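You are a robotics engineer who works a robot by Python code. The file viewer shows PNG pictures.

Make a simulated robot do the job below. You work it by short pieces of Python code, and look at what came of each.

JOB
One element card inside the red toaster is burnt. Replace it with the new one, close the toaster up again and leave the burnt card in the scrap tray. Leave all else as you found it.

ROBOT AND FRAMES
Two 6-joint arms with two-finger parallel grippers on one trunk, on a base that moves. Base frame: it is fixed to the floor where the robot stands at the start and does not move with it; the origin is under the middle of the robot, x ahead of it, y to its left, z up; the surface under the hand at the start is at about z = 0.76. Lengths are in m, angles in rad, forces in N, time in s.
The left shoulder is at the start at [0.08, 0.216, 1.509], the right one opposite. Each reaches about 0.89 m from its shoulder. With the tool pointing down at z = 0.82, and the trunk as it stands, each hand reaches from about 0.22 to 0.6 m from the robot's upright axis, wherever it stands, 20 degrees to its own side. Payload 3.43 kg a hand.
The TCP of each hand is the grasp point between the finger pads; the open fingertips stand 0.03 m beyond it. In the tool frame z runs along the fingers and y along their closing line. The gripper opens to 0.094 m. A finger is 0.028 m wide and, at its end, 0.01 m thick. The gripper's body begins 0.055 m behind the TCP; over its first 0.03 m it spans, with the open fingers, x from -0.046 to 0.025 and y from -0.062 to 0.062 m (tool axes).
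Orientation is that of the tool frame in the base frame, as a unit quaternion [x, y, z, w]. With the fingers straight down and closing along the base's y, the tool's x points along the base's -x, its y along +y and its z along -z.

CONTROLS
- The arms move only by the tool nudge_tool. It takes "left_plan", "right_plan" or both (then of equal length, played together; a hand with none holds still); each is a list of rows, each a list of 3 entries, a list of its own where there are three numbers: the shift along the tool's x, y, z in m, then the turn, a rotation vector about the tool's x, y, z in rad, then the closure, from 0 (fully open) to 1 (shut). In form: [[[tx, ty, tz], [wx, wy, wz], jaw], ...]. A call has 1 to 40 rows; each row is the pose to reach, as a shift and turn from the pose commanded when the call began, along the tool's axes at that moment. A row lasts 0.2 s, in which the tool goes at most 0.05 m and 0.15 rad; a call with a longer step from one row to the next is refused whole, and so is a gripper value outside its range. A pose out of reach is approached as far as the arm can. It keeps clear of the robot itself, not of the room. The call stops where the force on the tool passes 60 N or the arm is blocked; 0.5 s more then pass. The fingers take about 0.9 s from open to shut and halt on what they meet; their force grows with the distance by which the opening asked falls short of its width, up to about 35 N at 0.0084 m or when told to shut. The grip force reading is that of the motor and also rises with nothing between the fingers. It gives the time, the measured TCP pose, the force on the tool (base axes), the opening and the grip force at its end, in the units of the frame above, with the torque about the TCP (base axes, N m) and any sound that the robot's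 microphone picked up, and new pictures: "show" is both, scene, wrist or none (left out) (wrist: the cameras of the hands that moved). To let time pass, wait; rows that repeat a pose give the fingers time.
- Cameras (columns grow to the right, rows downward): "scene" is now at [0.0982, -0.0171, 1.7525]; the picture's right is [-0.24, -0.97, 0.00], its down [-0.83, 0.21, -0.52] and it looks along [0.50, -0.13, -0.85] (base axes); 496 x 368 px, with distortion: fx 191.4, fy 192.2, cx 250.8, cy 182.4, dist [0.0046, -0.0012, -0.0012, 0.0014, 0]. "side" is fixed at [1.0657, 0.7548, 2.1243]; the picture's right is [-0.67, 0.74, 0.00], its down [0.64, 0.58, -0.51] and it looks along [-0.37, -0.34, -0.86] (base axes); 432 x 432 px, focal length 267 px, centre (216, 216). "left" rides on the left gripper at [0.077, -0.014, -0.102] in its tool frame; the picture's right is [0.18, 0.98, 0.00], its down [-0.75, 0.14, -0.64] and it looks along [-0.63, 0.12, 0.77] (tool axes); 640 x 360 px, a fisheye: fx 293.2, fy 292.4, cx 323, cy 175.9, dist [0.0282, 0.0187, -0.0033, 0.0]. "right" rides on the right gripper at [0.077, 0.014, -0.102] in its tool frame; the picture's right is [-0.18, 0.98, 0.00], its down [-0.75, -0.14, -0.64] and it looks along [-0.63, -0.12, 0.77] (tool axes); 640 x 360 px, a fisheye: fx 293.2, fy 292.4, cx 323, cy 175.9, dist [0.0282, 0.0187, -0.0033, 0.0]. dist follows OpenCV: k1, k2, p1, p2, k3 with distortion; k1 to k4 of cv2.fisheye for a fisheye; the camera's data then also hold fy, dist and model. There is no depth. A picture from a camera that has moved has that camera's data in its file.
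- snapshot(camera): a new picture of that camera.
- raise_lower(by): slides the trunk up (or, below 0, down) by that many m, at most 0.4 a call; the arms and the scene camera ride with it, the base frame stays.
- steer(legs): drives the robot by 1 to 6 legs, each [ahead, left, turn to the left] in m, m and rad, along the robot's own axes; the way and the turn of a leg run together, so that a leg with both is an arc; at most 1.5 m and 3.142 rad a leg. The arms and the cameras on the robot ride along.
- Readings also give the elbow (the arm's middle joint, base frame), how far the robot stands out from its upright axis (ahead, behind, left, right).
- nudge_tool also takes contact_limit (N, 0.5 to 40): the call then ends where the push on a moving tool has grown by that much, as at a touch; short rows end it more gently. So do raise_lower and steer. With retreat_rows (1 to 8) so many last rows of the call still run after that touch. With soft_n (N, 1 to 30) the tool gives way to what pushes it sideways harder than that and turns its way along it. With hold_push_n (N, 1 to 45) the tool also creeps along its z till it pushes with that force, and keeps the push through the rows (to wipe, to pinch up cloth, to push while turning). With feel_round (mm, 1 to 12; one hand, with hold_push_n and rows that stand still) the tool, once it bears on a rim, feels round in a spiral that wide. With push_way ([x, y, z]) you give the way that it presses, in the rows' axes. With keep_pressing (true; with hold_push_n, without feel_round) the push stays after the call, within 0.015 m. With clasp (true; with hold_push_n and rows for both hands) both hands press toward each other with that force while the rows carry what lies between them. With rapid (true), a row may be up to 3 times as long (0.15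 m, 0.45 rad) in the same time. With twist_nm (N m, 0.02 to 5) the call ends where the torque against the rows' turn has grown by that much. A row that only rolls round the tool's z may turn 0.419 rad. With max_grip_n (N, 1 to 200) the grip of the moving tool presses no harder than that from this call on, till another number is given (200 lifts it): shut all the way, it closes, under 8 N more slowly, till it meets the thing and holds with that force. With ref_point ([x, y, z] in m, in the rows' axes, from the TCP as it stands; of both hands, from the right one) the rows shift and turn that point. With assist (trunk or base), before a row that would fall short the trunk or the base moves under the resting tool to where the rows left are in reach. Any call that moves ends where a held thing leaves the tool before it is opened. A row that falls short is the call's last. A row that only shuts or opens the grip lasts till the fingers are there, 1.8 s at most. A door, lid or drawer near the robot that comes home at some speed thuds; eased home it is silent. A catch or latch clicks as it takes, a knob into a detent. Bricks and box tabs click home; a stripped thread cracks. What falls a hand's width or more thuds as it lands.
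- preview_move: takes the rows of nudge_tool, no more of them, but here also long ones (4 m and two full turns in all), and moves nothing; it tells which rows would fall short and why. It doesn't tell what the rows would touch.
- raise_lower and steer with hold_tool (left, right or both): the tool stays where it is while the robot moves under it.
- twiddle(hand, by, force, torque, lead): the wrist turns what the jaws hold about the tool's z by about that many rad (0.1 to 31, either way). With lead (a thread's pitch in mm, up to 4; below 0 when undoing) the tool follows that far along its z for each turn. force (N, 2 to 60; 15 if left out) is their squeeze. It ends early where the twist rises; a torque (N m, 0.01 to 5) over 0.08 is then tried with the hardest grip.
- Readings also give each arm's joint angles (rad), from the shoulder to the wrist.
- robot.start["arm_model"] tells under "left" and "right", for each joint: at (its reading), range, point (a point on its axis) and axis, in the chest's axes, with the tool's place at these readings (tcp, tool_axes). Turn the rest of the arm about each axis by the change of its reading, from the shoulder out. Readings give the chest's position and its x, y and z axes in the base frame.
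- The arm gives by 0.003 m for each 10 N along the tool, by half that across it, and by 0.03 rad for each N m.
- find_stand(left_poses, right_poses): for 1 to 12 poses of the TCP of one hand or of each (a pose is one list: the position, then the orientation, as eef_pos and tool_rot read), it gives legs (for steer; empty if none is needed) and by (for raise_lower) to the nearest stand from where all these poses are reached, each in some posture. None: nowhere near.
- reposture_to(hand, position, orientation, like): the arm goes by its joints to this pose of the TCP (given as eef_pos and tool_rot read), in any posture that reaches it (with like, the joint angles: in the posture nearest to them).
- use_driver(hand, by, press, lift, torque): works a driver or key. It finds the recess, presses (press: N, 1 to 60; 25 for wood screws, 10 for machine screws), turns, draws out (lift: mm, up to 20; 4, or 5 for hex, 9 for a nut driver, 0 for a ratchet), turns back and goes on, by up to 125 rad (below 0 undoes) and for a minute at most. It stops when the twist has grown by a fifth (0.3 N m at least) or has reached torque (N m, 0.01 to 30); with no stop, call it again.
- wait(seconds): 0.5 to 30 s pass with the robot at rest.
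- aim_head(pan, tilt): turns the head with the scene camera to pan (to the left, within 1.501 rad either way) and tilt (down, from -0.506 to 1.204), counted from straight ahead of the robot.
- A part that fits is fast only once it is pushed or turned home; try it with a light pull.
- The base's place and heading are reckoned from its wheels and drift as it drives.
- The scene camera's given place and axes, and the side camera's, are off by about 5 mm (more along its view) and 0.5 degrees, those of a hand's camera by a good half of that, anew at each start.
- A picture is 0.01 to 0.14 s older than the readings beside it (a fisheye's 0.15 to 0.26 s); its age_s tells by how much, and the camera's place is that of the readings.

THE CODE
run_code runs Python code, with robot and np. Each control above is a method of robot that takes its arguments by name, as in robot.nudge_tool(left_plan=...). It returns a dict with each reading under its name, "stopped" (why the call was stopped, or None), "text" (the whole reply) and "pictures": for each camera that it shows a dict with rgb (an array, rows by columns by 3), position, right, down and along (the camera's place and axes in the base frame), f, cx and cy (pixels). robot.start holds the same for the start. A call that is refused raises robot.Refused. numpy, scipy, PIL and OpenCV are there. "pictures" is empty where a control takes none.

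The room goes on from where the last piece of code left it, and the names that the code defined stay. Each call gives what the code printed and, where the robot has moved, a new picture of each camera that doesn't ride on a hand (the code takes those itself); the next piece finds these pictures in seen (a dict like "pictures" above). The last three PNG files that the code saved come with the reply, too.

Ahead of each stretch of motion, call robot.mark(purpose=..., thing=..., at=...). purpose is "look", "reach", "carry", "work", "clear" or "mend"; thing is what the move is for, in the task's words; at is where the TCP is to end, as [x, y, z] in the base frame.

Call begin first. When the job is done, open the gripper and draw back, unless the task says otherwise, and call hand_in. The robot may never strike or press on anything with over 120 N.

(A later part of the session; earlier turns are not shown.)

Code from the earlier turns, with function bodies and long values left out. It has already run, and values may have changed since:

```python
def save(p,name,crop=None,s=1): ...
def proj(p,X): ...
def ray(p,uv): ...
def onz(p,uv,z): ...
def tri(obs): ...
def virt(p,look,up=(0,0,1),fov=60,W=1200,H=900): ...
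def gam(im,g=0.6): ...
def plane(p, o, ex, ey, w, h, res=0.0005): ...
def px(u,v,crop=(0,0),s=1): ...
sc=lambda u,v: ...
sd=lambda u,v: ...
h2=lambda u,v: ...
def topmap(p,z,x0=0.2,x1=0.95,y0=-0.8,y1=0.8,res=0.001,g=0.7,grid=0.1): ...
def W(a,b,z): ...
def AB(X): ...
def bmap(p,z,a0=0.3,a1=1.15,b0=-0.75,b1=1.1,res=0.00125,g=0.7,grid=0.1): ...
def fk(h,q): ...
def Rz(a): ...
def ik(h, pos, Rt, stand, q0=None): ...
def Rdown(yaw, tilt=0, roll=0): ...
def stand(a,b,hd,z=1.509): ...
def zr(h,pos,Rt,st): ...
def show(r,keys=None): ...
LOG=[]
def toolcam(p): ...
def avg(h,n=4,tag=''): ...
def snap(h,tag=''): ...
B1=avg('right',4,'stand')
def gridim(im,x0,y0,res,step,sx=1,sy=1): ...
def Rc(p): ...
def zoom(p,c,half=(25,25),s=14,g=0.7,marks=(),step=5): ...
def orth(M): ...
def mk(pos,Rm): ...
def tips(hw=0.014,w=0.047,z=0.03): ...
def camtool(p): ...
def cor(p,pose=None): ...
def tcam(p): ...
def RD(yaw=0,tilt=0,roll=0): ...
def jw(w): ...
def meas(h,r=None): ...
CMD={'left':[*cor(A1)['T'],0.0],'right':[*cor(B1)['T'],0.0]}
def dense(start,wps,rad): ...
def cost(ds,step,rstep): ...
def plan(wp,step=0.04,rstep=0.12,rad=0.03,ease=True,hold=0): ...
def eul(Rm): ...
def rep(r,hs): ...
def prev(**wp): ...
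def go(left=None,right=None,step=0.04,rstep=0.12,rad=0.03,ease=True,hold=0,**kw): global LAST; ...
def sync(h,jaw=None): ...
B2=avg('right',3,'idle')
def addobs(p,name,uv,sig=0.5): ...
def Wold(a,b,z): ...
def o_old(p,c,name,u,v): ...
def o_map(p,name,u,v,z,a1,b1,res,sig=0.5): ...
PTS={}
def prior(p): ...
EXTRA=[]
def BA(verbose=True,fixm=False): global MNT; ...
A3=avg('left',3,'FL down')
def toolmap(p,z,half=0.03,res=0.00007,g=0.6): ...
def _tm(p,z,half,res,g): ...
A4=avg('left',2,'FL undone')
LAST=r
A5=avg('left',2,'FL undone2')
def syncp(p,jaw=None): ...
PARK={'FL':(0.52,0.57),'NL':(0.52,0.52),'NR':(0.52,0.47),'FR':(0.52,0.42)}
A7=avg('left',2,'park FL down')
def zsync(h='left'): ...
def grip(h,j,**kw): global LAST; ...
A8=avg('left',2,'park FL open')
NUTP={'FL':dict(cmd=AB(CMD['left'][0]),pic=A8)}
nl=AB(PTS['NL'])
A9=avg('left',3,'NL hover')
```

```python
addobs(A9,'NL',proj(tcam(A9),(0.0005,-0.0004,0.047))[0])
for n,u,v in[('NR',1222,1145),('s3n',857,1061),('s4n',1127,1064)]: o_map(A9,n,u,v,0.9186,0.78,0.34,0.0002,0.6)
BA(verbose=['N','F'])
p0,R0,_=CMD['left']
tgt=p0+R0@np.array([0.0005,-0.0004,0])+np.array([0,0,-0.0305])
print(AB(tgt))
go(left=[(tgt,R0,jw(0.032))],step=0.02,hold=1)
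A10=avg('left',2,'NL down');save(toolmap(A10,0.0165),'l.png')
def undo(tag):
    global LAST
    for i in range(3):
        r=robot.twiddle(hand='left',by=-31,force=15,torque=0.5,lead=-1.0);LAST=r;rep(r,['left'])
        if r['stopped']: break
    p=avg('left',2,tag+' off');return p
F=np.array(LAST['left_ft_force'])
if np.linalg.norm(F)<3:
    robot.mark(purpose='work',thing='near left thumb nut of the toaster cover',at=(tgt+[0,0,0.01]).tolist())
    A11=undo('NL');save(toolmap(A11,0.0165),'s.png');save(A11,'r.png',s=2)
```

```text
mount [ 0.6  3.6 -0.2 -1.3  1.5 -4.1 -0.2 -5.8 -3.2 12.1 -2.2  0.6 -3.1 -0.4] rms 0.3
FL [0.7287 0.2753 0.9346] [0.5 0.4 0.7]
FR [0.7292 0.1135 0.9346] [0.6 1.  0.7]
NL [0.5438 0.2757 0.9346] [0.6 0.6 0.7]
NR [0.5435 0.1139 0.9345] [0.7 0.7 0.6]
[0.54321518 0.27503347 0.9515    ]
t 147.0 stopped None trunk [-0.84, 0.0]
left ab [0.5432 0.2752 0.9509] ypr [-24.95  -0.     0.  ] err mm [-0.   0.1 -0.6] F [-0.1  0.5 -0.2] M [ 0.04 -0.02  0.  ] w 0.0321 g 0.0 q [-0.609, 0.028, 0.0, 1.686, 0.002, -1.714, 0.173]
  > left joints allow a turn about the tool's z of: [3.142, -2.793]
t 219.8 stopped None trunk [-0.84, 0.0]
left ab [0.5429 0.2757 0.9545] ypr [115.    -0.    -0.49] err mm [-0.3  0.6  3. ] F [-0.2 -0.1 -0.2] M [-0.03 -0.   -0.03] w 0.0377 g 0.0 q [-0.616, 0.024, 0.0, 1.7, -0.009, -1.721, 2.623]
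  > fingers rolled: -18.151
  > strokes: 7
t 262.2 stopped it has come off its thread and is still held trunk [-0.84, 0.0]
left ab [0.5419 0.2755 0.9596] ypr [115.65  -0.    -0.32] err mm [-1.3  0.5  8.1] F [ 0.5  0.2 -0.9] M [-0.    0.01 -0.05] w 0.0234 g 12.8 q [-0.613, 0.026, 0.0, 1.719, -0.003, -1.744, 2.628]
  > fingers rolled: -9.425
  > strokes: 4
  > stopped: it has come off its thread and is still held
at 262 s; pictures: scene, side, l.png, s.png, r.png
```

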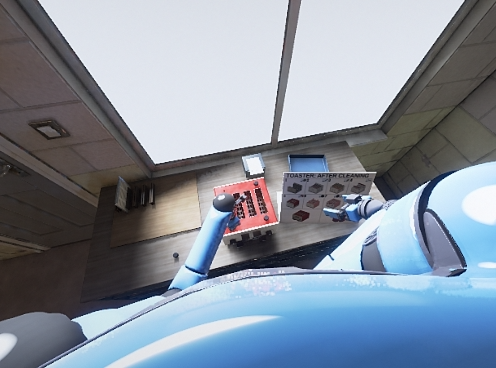

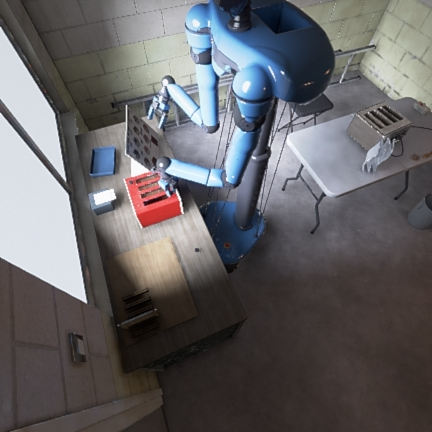

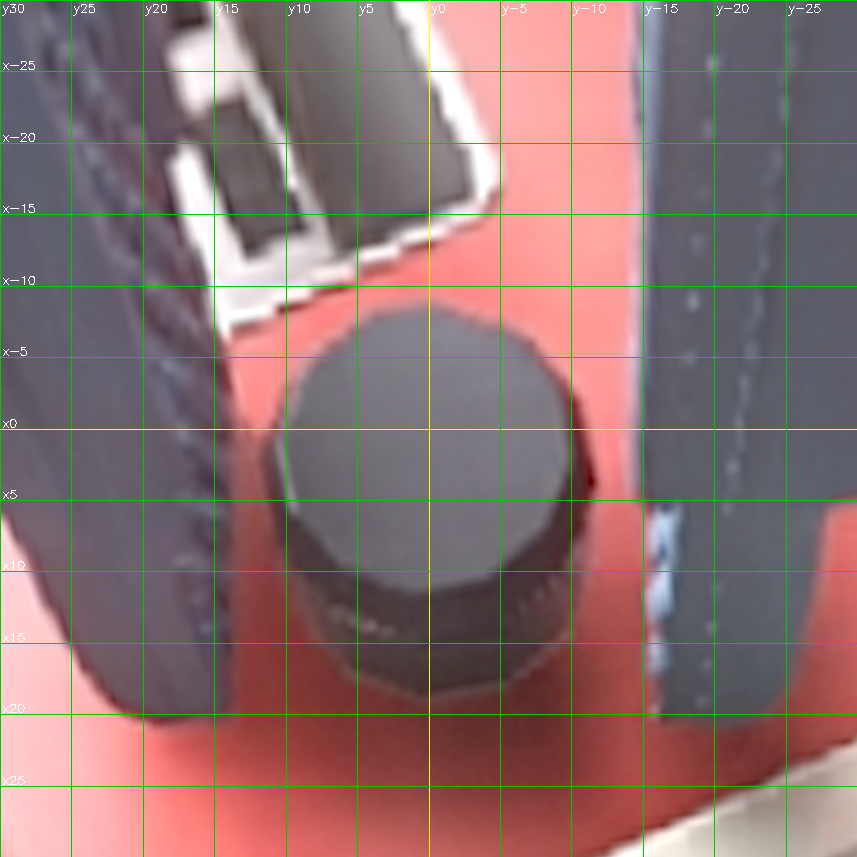

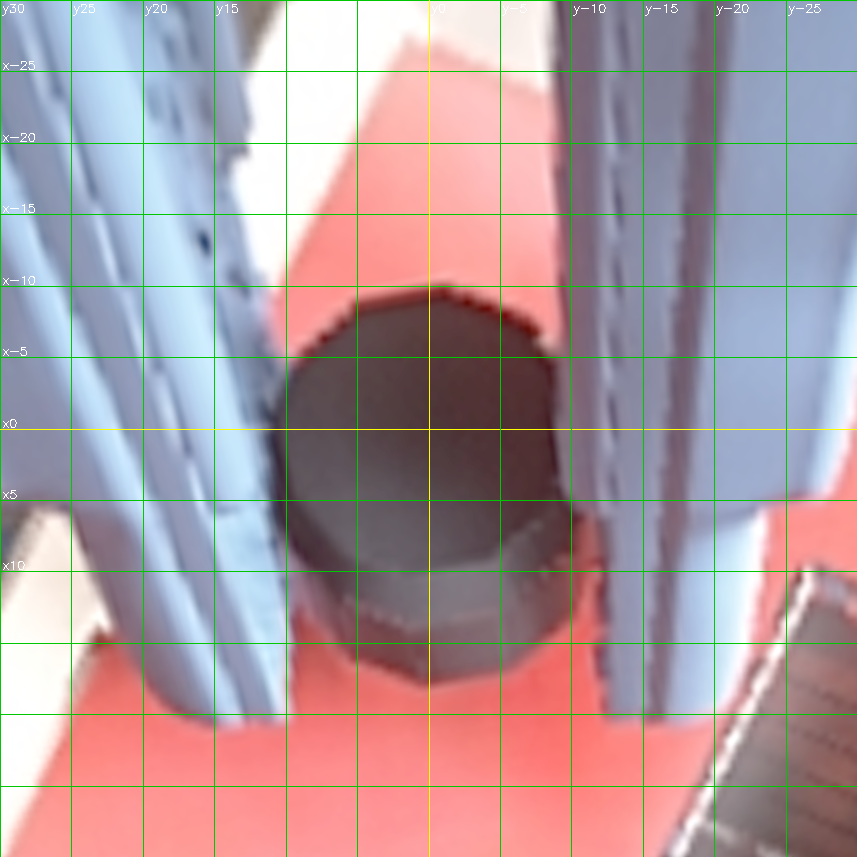

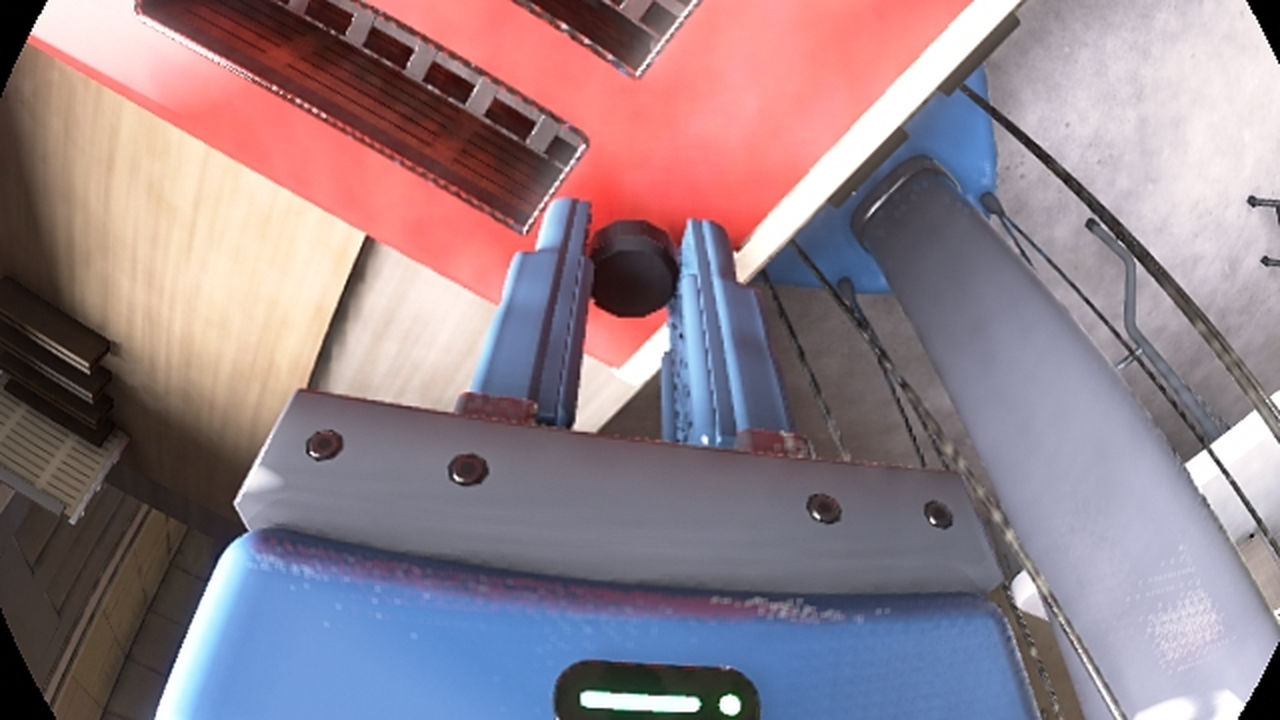

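```python
def parknut(name,p,via):
    syncp(p,1.0);a0,b0,z0=AB(CMD['left'][0]);y0=eul(CMD['left'][1])[0];print(a0,b0,z0,eul(CMD['left'][1]))
    robot.mark(purpose='carry',thing='thumb nut to the bench',at=W(*PARK[name],0.795).tolist())
    grip('left',1.0);q1=snap('left','firm')
    go(left=[(W(a0,b0,0.995),RD(y0),1.0),(W(*via,0.99),RD(y0*0.35),1.0),(W(*PARK[name],0.87),RD(0),1.0),(W(*PARK[name],0.804),RD(0),1.0)],step=0.045,rstep=0.135,rad=0.04)
    q2=snap('left','carried')
    r=go(left=[(W(*PARK[name],0.786),RD(0),1.0)],step=0.002,ease=False,contact_limit=3)
    print(zsync())
    save(np.hstack([toolmap(q1,0.0165),toolmap(q2,0.0165)]),'l.png')
    if r['stopped']:
        robot.mark(purpose='clear',thing='thumb nut on the bench',at=W(*PARK[name],0.86).tolist())
        grip('left',jw(0.038));q=avg('left',2,'park '+name);NUTP[name]=dict(cmd=AB(CMD['left'][0]),pic=q)
        save(toolmap(q,0.0165),'s.png')
parknut('NL',A11,(0.53,0.45))
```

```text
0.5420164926440993 0.2752560167133939 0.9603466745954683 [ 1.1562e+02  1.0000e-02 -2.5000e-01]
t 262.8 stopped None trunk [-0.84, 0.0]
left ab [0.5421 0.2754 0.9593] ypr [115.65  -0.    -0.32] err mm [ 0.1  0.1 -1. ] F [ 0.5 -0.2 -0.1] M [-0.    0.01 -0.01] w 0.0234 g 33.2 q [-0.613, 0.026, 0.0, 1.717, -0.003, -1.744, 2.628]
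  > left joints allow a turn about the tool's z of: [5.585, -0.349]
t 267.1 stopped None trunk [-0.84, 0.0]
left ab [0.5199 0.5206 0.8059] ypr [-0.07 -0.14  0.09] err mm [-0.1  0.6  1.9] F [-0.3  0.5 -0.1] M [-0.02  0.01 -0.03] w 0.0233 g 33.6 q [0.126, -0.127, 0.0, 1.379, -0.002, -1.255, -0.126]
  > left joints allow a turn about the tool's z of: [2.793, -3.142]
t 269.3 stopped stopped in row 9 (left hand): the force on the tool changed by as much as was asked; the commanded pose now lies on the row's line, as far along as the tool got trunk [-0.84, 0.0]
left ab [0.5193 0.5209 0.7907] ypr [-0.07 -0.25  0.06] err mm [-0.7  0.9  4.7] F [-0.2  0.2  1.1] M [-0.03 -0.    0.  ] w 0.0233 g 33.4 q [0.126, -0.11, 0.0, 1.314, -0.002, -1.208, -0.126]
  > left joints allow a turn about the tool's z of: [2.793, -3.142]
  > stopped in row 9 (left hand): the force on the tool changed by as much as was asked; the commanded pose now lies on the row's line, as far along as the tool got
0.7904458399713838
t 270.1 stopped None trunk [-0.84, 0.0]
left ab [0.5194 0.5208 0.7904] ypr [-0.07 -0.14  0.09] err mm [-0.6  0.8 -0. ] F [ 0.4  0.1 -0.4] M [-0.04  0.03 -0.05] w 0.038 g 0.0 q [0.126, -0.108, 0.0, 1.311, -0.002, -1.206, -0.126]
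  > left joints allow a turn about the tool's z of: [2.793, -3.142]
at 270 s; pictures: scene, side, l.png, s.png
```

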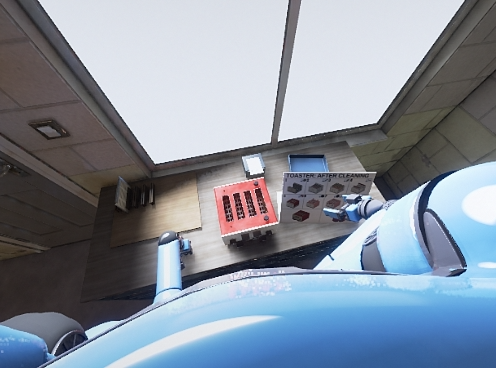

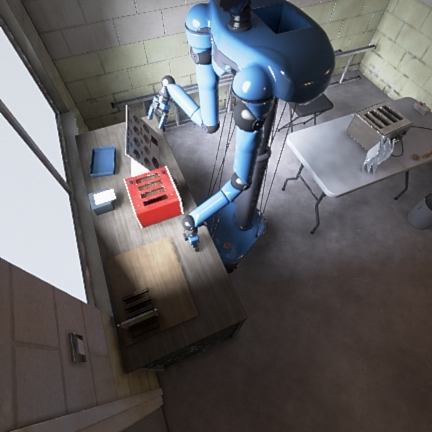

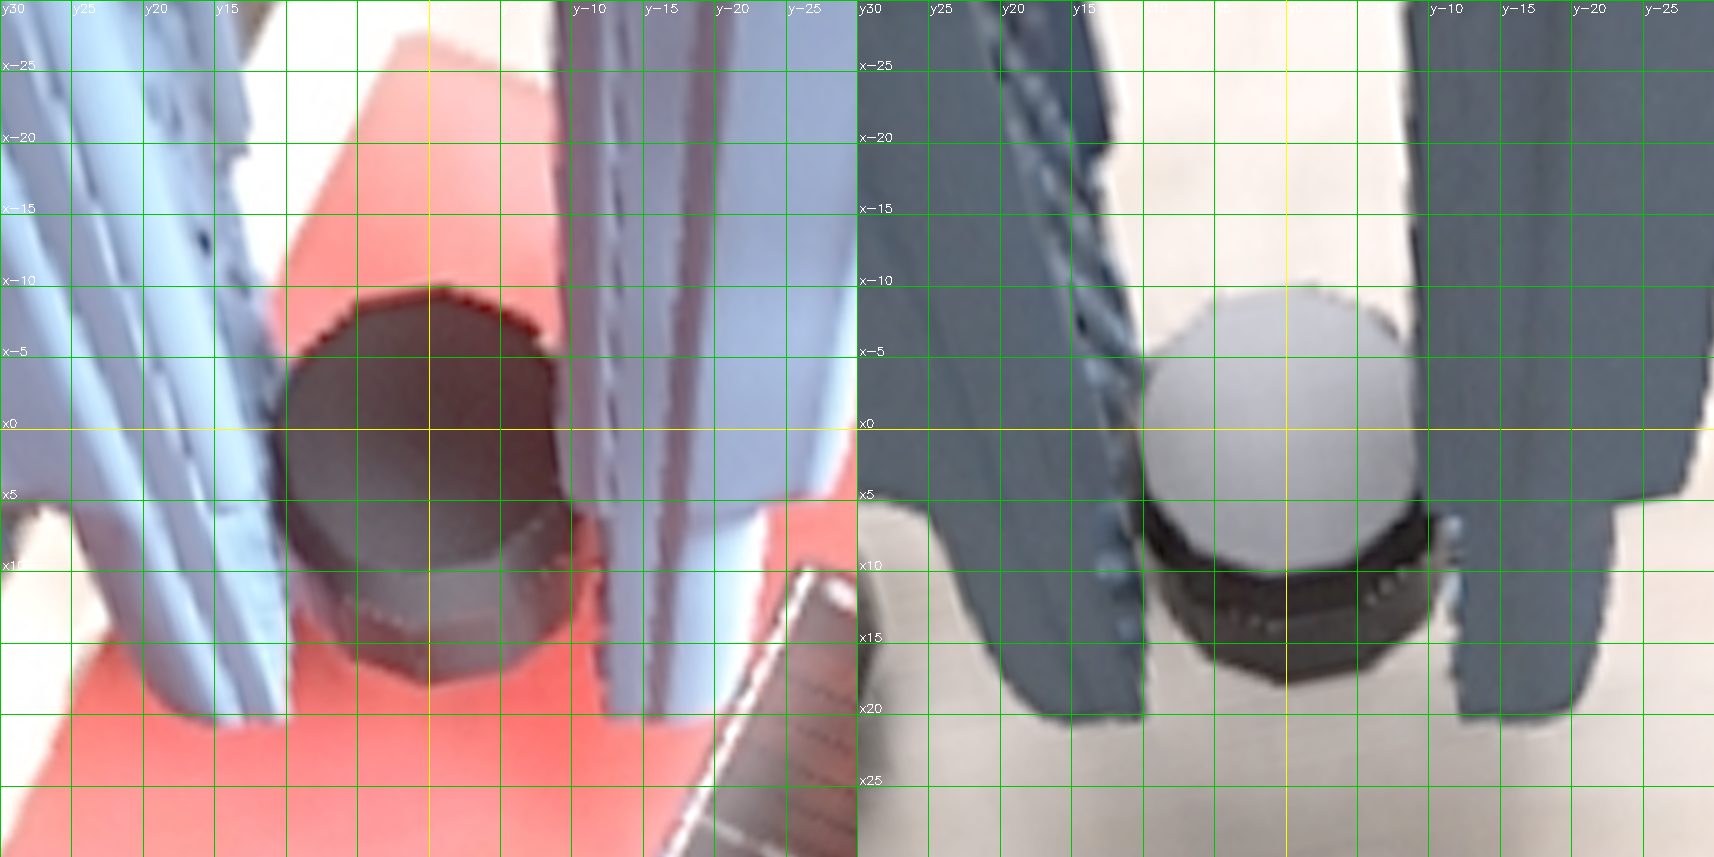

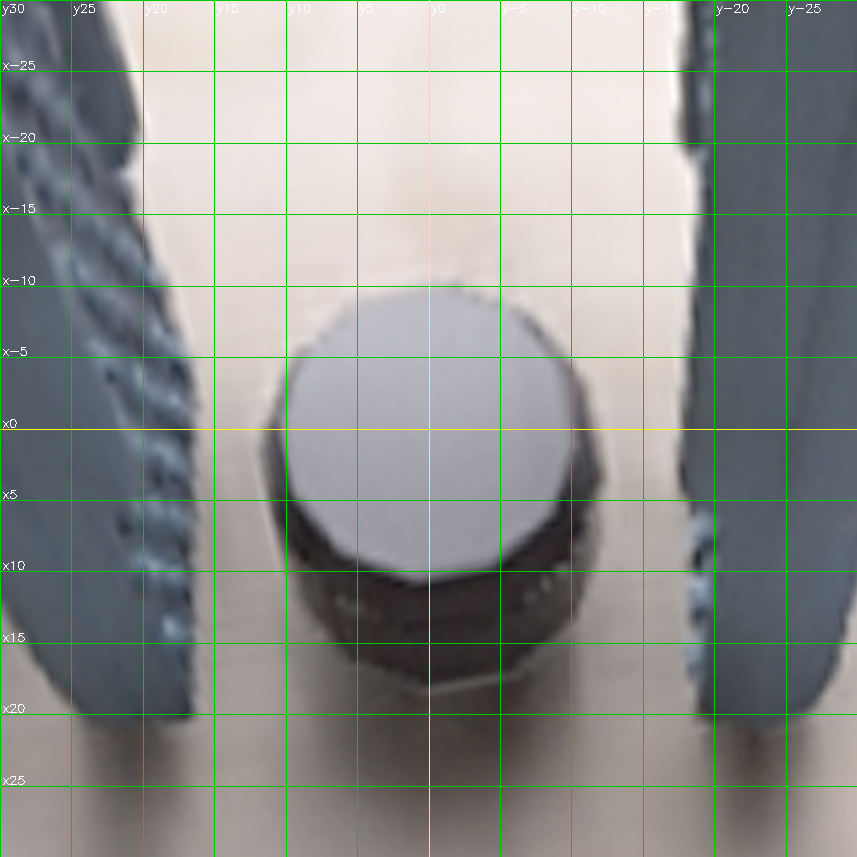

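```python
nr=AB(PTS['NR'])
robot.mark(purpose='reach',thing='near right thumb nut of the toaster cover',at=W(nr[0],nr[1],0.951).tolist())
go(left=[(W(*PARK['NL'],0.85),RD(0),jw(0.038)),(W(0.53,0.42,0.995),RD(-12),jw(0.038)),(W(nr[0],nr[1],0.995),RD(-45),jw(0.034)),(W(nr[0],nr[1],0.951),RD(-45),jw(0.034))],step=0.042,rad=0.025,hold=1)
A12=avg('left',3,'NR down')
save(A12,'l.png',s=2);save(toolmap(A12,0.0165),'s.png')
```

```text
t 273.7 stopped None trunk [-0.84, 0.0]
left ab [0.5435 0.115  0.9519] ypr [-44.96  -0.19  -0.13] err mm [-0.   1.1  0.9] F [-0.3  0.5  0.1] M [ 0.03 -0.01 -0.01] w 0.0342 g 0.1 q [-0.887, 0.351, 0.0, 1.262, 0.002, -1.614, 0.103]
  > left joints allow a turn about the tool's z of: [2.967, -2.793]
at 274 s; pictures: scene, side, l.png, s.png
```

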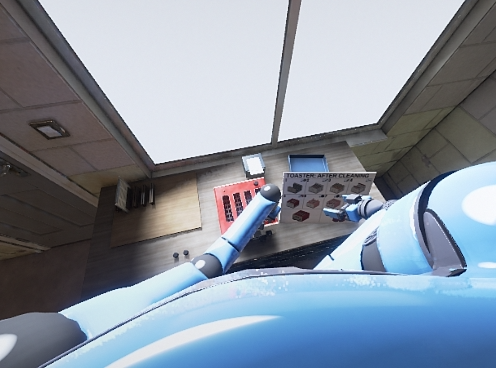

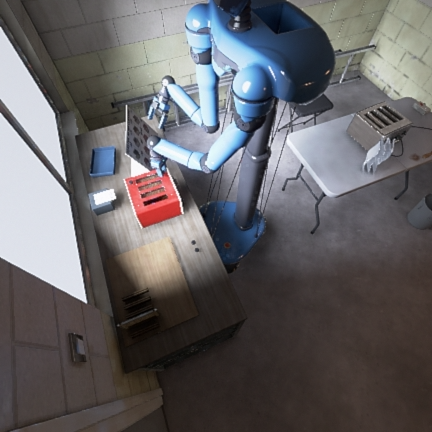

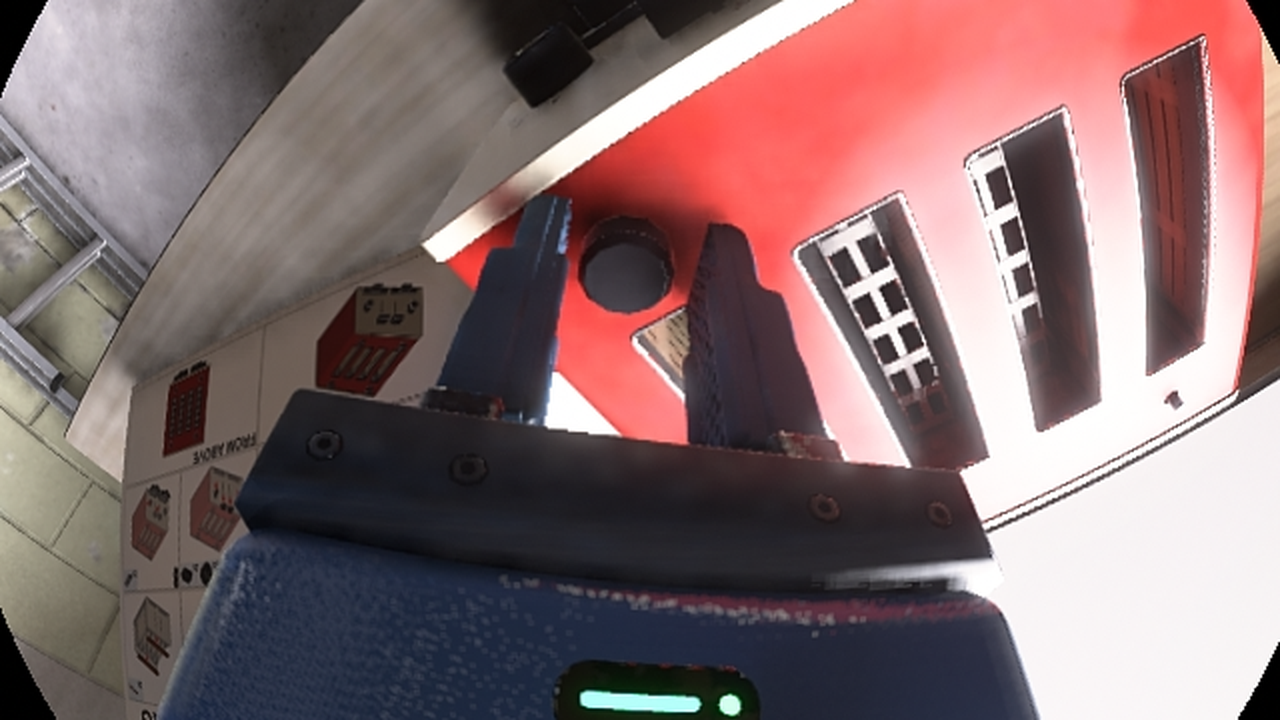

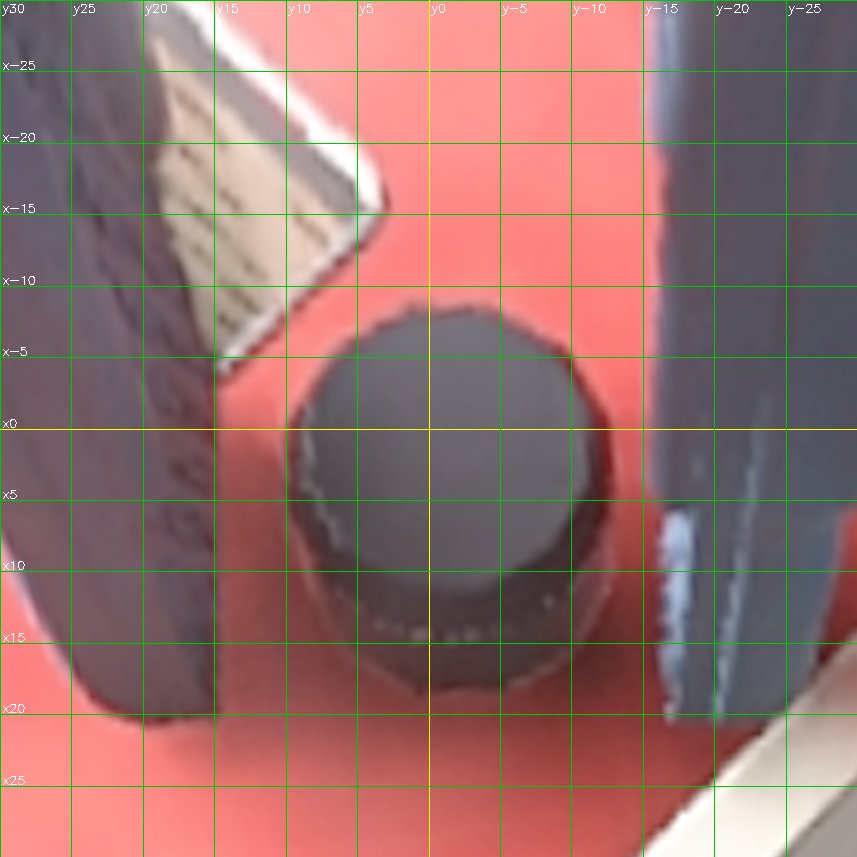

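```python
addobs(A12,'NR',proj(tcam(A12),(0.0015,-0.0013,0.0165))[0])
p0,R0,_=CMD['left']
go(left=[(p0+R0@np.array([0.0008,-0.0014,0]),R0,jw(0.030))],ease=False)
print(AB(CMD['left'][0]))
robot.mark(purpose='work',thing='near right thumb nut of the toaster cover',at=(CMD['left'][0]+[0,0,0.01]).tolist())
A13=undo('NR');save(toolmap(A13,0.0165),'r.png')
if LAST['stopped'] and 'come off' in LAST['stopped']:
    parknut('NR',A13,(0.53,0.41))
```

```text
t 274.3 stopped None trunk [-0.84, 0.0]
left ab [0.5428 0.1146 0.952 ] ypr [-44.96  -0.19  -0.13] err mm [0.9 1.1 1. ] F [0.5 0.8 0. ] M [ 0.02 -0.02  0.01] w 0.0305 g 0.1 q [-0.89, 0.349, 0.0, 1.262, 0.003, -1.614, 0.106]
  > left joints allow a turn about the tool's z of: [2.967, -2.793]
[0.54199289 0.11349031 0.951     ]
t 344.5 stopped None trunk [-0.84, 0.0]
left ab [0.5429 0.114  0.9536] ypr [94.8  -0.14 -0.6 ] err mm [0.9 0.5 2.6] F [-1.1  0.   0. ] M [-0.01  0.    0.01] w 0.0585 g 0.1 q [-0.895, 0.34, 0.0, 1.285, -0.009, -1.614, 2.55]
  > fingers rolled: -15.01
  > strokes: 6
t 401.0 stopped it has come off its thread and is still held trunk [-0.84, 0.0]
left ab [0.5434 0.1144 0.9615] ypr [94.8   0.4  -0.42] err mm [ 1.4  0.9 10.5] F [ 0.2 -0.2 -0.2] M [-0.01 -0.06  0.02] w 0.0242 g 13.5 q [-0.894, 0.346, 0.0, 1.3, -0.009, -1.646, 2.548]
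  > fingers rolled: -12.566
  > strokes: 5
  > stopped: it has come off its thread and is still held
0.5433504463236968 0.11454078235160142 0.9610146463471598 [94.84  0.39 -0.36]
t 401.9 stopped None trunk [-0.84, 0.0]
left ab [0.5421 0.1149 0.9617] ypr [94.8   0.4  -0.42] err mm [-1.2  0.3  0.7] F [ 0.5  0.  -0.2] M [0.02 0.01 0.01] w 0.0235 g 33.4 q [-0.895, 0.344, 0.0, 1.304, -0.009, -1.648, 2.55]
  > left joints allow a turn about the tool's z of: [5.411, -0.349]
t 405.6 stopped None trunk [-0.84, 0.0]
left ab [0.5173 0.4689 0.804 ] ypr [ 0.18 -0.2  -0.16] err mm [-2.7 -1.1  0. ] F [ 0.5 -1.4 -0.3] M [0.   0.04 0.01] w 0.0235 g 33.9 q [-0.061, -0.14, 0.0, 1.391, 0.002, -1.255, 0.065]
  > left joints allow a turn about the tool's z of: [2.967, -2.793]
t 407.7 stopped stopped in row 8 (left hand): the force on the tool changed by as much as was asked; the commanded pose now lies on the row's line, as far along as the tool got trunk [-0.84, 0.0]
left ab [0.5179 0.4695 0.7923] ypr [ 0.4  -0.09 -0.14] err mm [-2.1 -0.5  6.3] F [-0.3  0.4  0.5] M [0.02 0.05 0.  ] w 0.0235 g 33.5 q [-0.056, -0.122, 0.0, 1.33, 0.002, -1.211, 0.059]
  > left joints allow a turn about the tool's z of: [2.967, -2.793]
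  > stopped in row 8 (left hand): the force on the tool changed by as much as was asked; the commanded pose now lies on the row's line, as far along as the tool got
0.7922165407416419
t 408.5 stopped None trunk [-0.84, 0.0]
left ab [0.5179 0.4695 0.792 ] ypr [ 0.4  -0.09 -0.14] err mm [-2.1 -0.5 -0.2] F [ 0.1 -1.3 -0.1] M [-0.01  0.02 -0.04] w 0.0376 g 0.1 q [-0.056, -0.122, 0.0, 1.328, 0.002, -1.21, 0.059]
  > left joints allow a turn about the tool's z of: [2.967, -2.793]
at 409 s; pictures: scene, side, r.png, l.png, s.png
```

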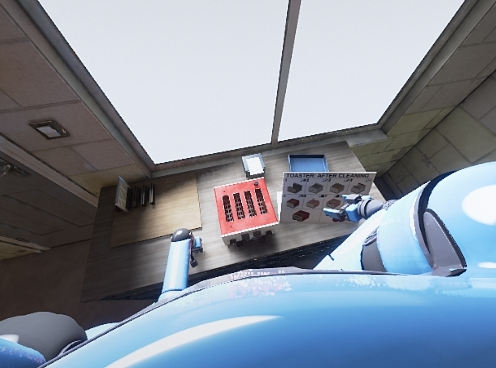

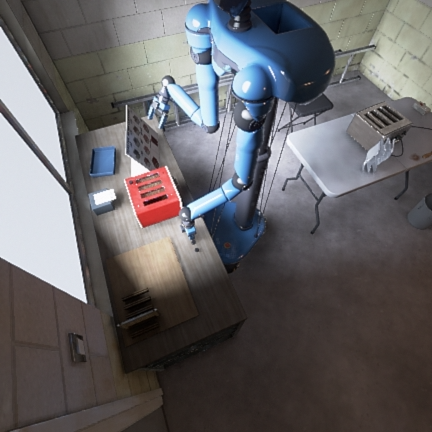

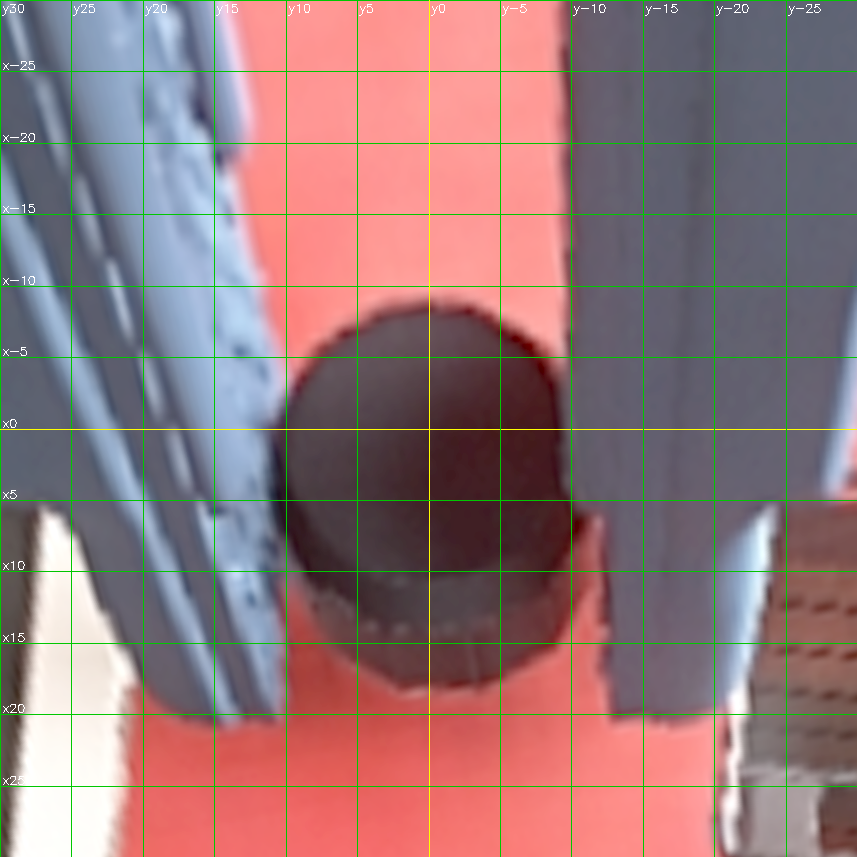

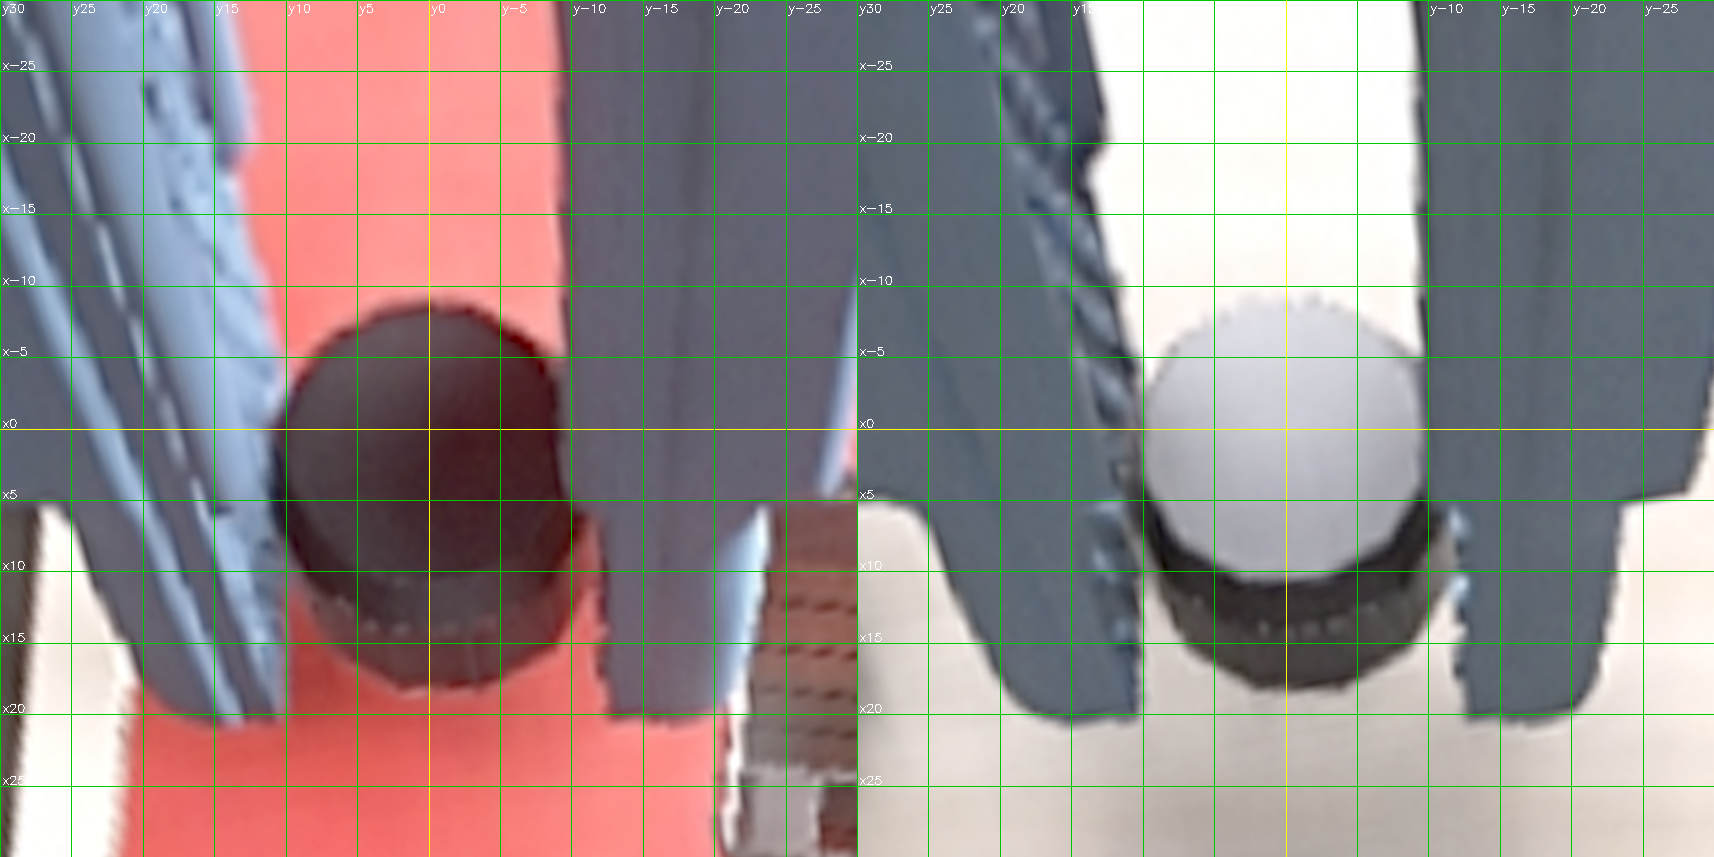

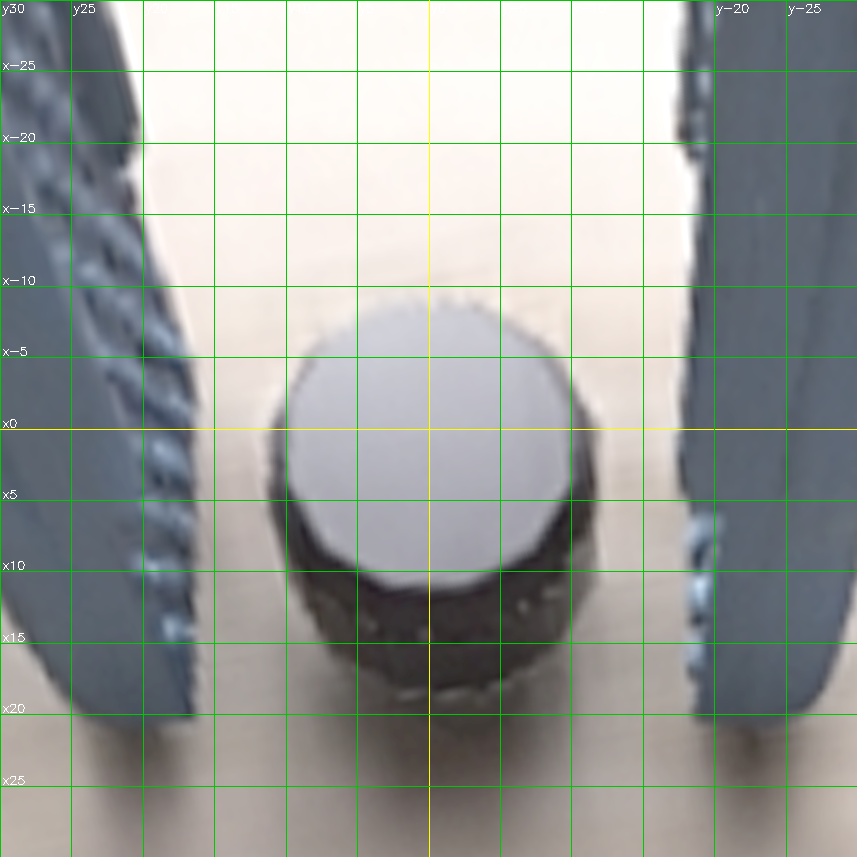

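```python
TZ=0.0
def trunk(by,hold=None,**kw):
    global LAST,TZ
    z0=LAST['trunk travel left (down, up)'][1]
    r=robot.raise_lower(by=by,**({'hold_tool':hold} if hold else {}),**kw);LAST=r;TZ+=by
    for h in CMD:
        if hold not in(h,'both'): CMD[h][0]=CMD[h][0]+np.array([0,0,by])
    rep(r,['left','right']);return r
CMD['left'][0]=0.5*(CMD['left'][0]+prior(NUTP['NR']['pic'])[0])
fr=AB(PTS['FR'])
wp=[(W(*PARK['NR'],0.86),RD(0),jw(0.038)),(W(0.60,0.42,1.02),RD(-25),jw(0.038)),(W(0.71,0.24,1.075),RD(-60),jw(0.034))]
prev(left=wp)
robot.mark(purpose='reach',thing='far right thumb nut of the toaster cover',at=W(fr[0],fr[1],0.951).tolist())
go(left=wp,step=0.045,rad=0.05)
A14=avg('left',3,'over toaster')
trunk(-0.085)
wp=[(W(fr[0],fr[1],0.985),RD(-90),jw(0.034)),(W(fr[0],fr[1],0.951),RD(-90),jw(0.034))]
prev(left=wp)
save(A14,'l.png',s=2)
```

```text
14 rows every row is in reach
t 411.6 stopped None trunk [-0.84, 0.0]
left ab [0.7093 0.2396 1.0762] ypr [-59.73   0.24  -0.09] err mm [-0.7 -0.4  1.2] F [ 0.  -0.3 -0.3] M [0.05 0.01 0.01] w 0.035 g 0.1 q [-0.482, 0.527, 0.0, 1.37, 0.003, -1.895, -0.56]
  > left joints allow a turn about the tool's z of: [2.443, -3.491]
t 413.1 stopped None trunk [-0.755, 0.085]
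left ab [0.7091 0.2397 0.99  ] ypr [-59.73   0.15  -0.17] err mm [-0.9 -0.3  0. ] F [-0.   0.5  0.6] M [-0.02  0.02 -0.01] w 0.035 g 0.0 q [-0.482, 0.529, 0.0, 1.368, 0.002, -1.895, -0.562]
right ab [ 0.4725 -0.1481  0.9966] ypr [ 2.008e+01  3.495e+01 -1.000e-02] err mm [2.5 1.9 1.6] F [0.1 0.3 0. ] M [ 0.   -0.01  0.03] w 0.0939 g 0.1 q [1.117, -0.19, 0.0, 2.203, 0.641, -1.871, -1.227]
7 rows every row is in reach
at 413 s; pictures: scene, side, l.png
```

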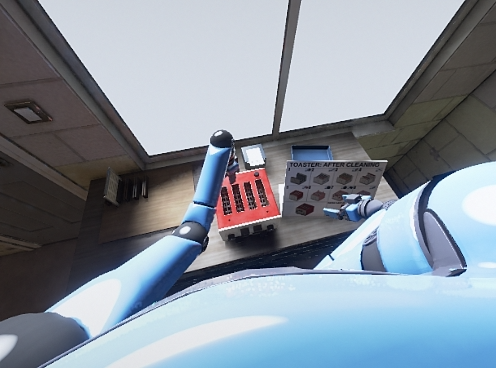

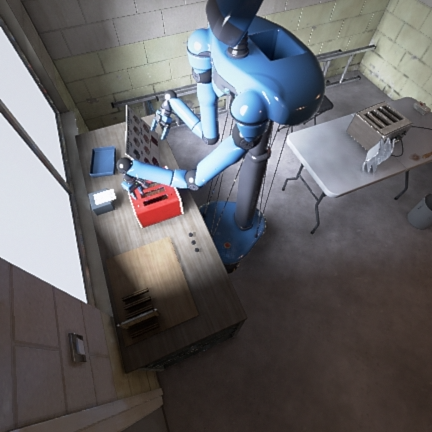

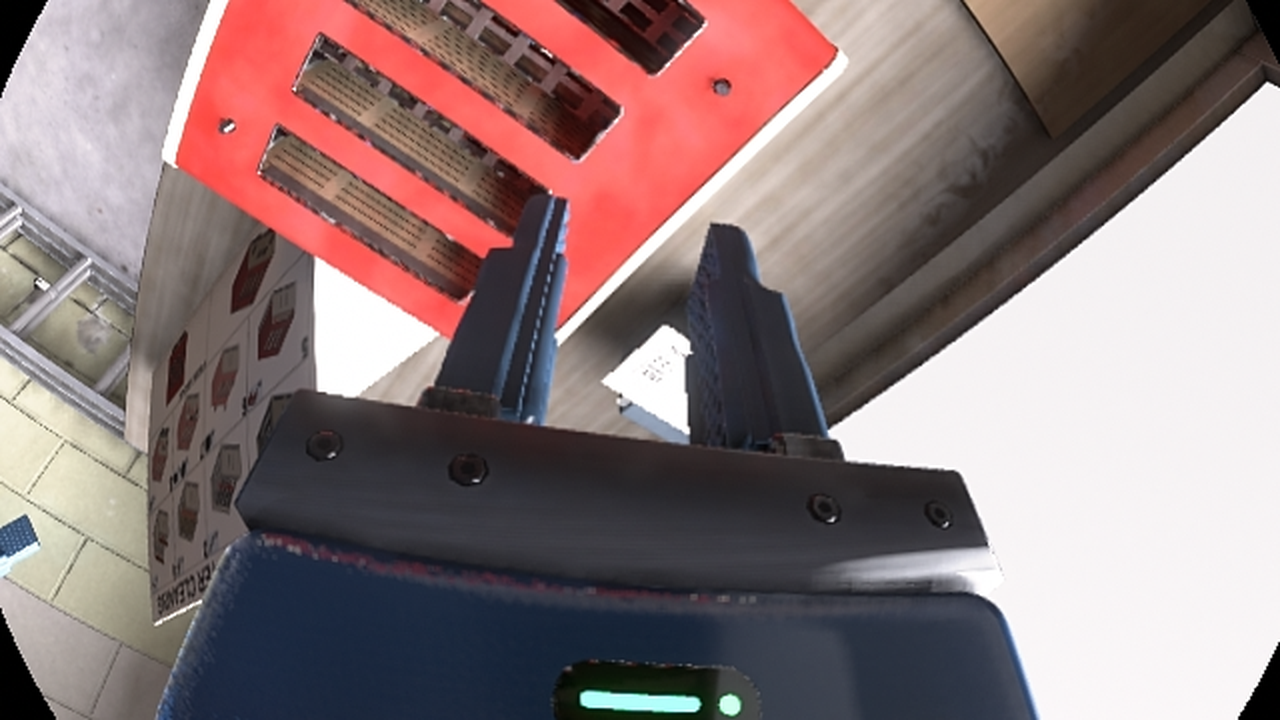

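```python
X,e=tri([(cor(B1),(336.5,241)),(cor(B2),(389,176.3)),(cor(A9),(112,345))][:2]);print('board TL',AB(X),e)
X,e=tri([(cor(A14),(76.5,312)),(cor(B2),(24,169))]);print('board TR',AB(X),e)
go(left=wp,step=0.035,rad=0.02,hold=1)
A15=avg('left',3,'FR down')
save(A15,'l.png',s=2);save(toolmap(A15,0.0170),'s.png')
```

```text
board TL [ 0.69975921 -0.00980748  1.02350224] [[0.6, -1.2], [-0.4, 0.6]]
board TR [ 0.601791   -0.41359028  1.02484284] [[0.0, -0.1], [-0.0, 0.1]]
t 414.9 stopped None trunk [-0.755, 0.085]
left ab [0.7271 0.1146 0.9519] ypr [-9.e+01  6.e-02  1.e-01] err mm [-2.1  1.1  0.9] F [-0.5 -0.4 -0.4] M [-0.02  0.04 -0.02] w 0.035 g 0.1 q [-0.653, 0.845, 0.0, 0.67, -0.002, -1.515, -0.918]
  > left joints allow a turn about the tool's z of: [2.094, -3.84]
at 415 s; pictures: scene, side, l.png, s.png
```

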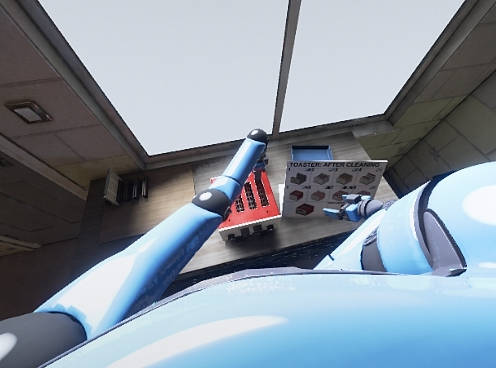

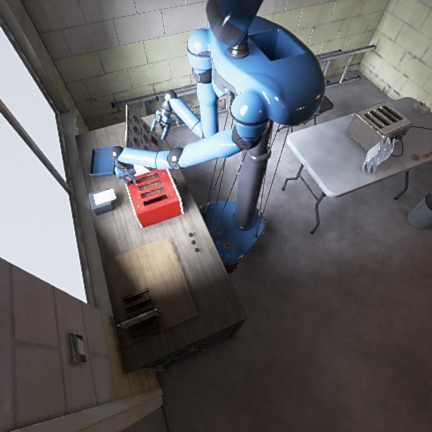

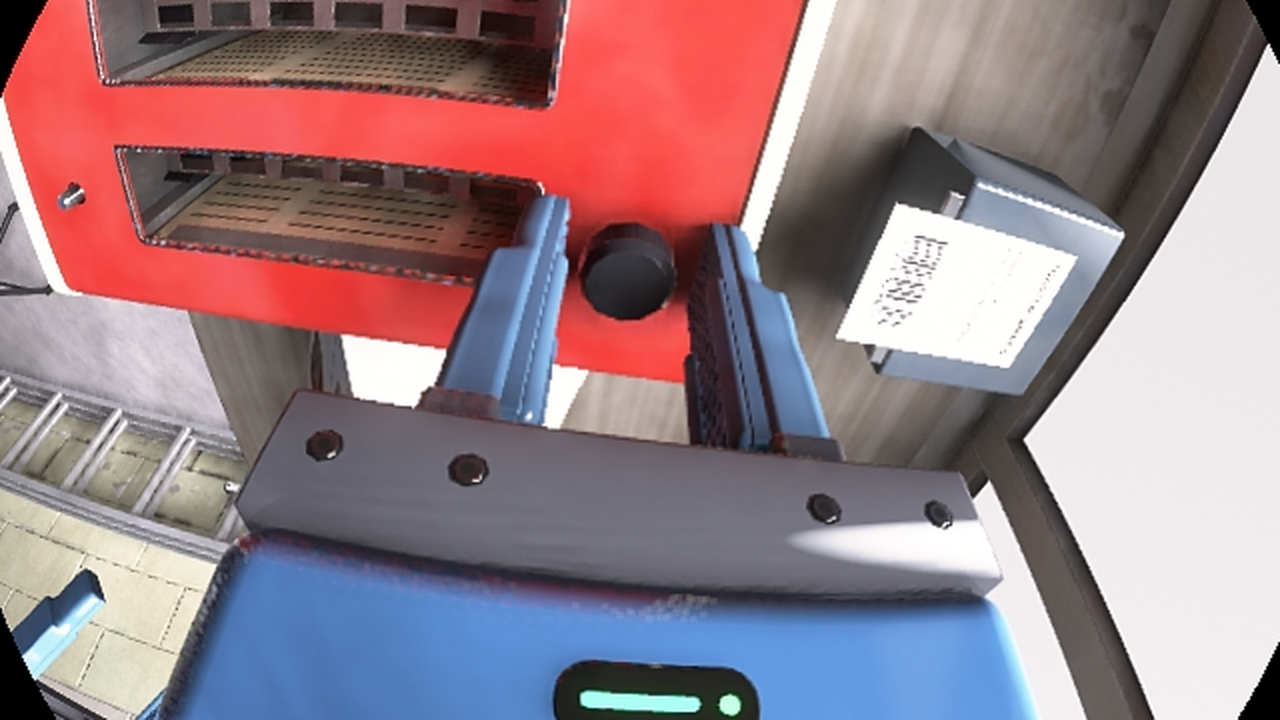

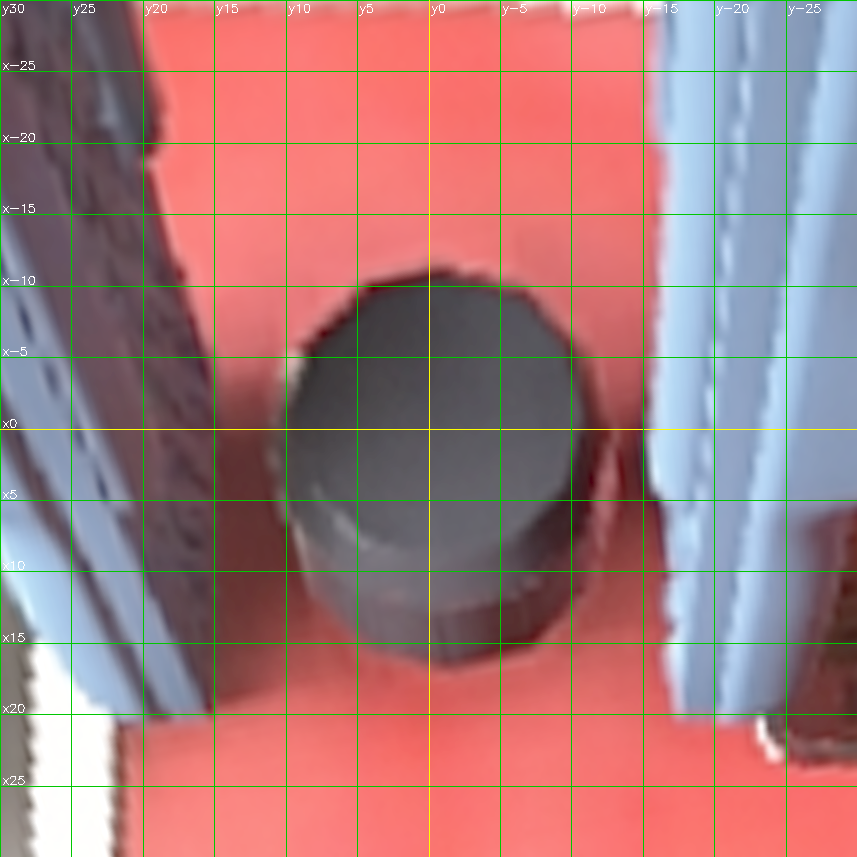

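```python
addobs(A15,'FR',proj(tcam(A15),(-0.0011,-0.0007,0.017))[0])
p0,R0,_=CMD['left']
go(left=[(p0+R0@np.array([-0.0012,-0.0008,0]),R0,jw(0.030))],ease=False)
print(AB(CMD['left'][0]))
robot.mark(purpose='work',thing='far right thumb nut of the toaster cover',at=(CMD['left'][0]+[0,0,0.01]).tolist())
A16=undo('FR');save(toolmap(A16,0.0165),'r.png');save(A16,'l.png',s=2)
```

```text
t 415.9 stopped None trunk [-0.755, 0.085]
left ab [0.7285 0.1131 0.9509] ypr [-9.e+01  6.e-02  1.e-01] err mm [ 0.1  0.7 -0.1] F [-0.1  0.4 -0.6] M [-0.   -0.01  0.02] w 0.0296 g 0.2 q [-0.654, 0.852, 0.0, 0.656, -0.002, -1.508, -0.916]
  > left joints allow a turn about the tool's z of: [2.094, -3.84]
[0.7283552  0.11231374 0.951     ]
t 477.4 stopped None trunk [-0.755, 0.085]
left ab [0.7284 0.1144 0.9542] ypr [ 1.1006e+02  1.0000e-01 -4.0000e-01] err mm [0.1 2.  3.2] F [-0.4 -0.3  0. ] M [ 0.04 -0.01  0.01] w 0.0385 g 0.0 q [-0.656, 0.846, 0.0, 0.677, -0.005, -1.522, 2.576]
  > fingers rolled: -16.057
  > strokes: 6
t 520.5 stopped it has come off its thread and is still held trunk [-0.755, 0.085]
left ab [0.7277 0.1128 0.9619] ypr [1.1022e+02 3.2000e-01 1.0000e-02] err mm [-0.7  0.5 10.9] F [-0.7  0.  -0.7] M [-0.    0.05  0.  ] w 0.024 g 13.1 q [-0.654, 0.843, 0.0, 0.705, -0.003, -1.552, 2.578]
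  > fingers rolled: -9.425
  > strokes: 4
  > stopped: it has come off its thread and is still held
at 521 s; pictures: scene, side, r.png, l.png
```

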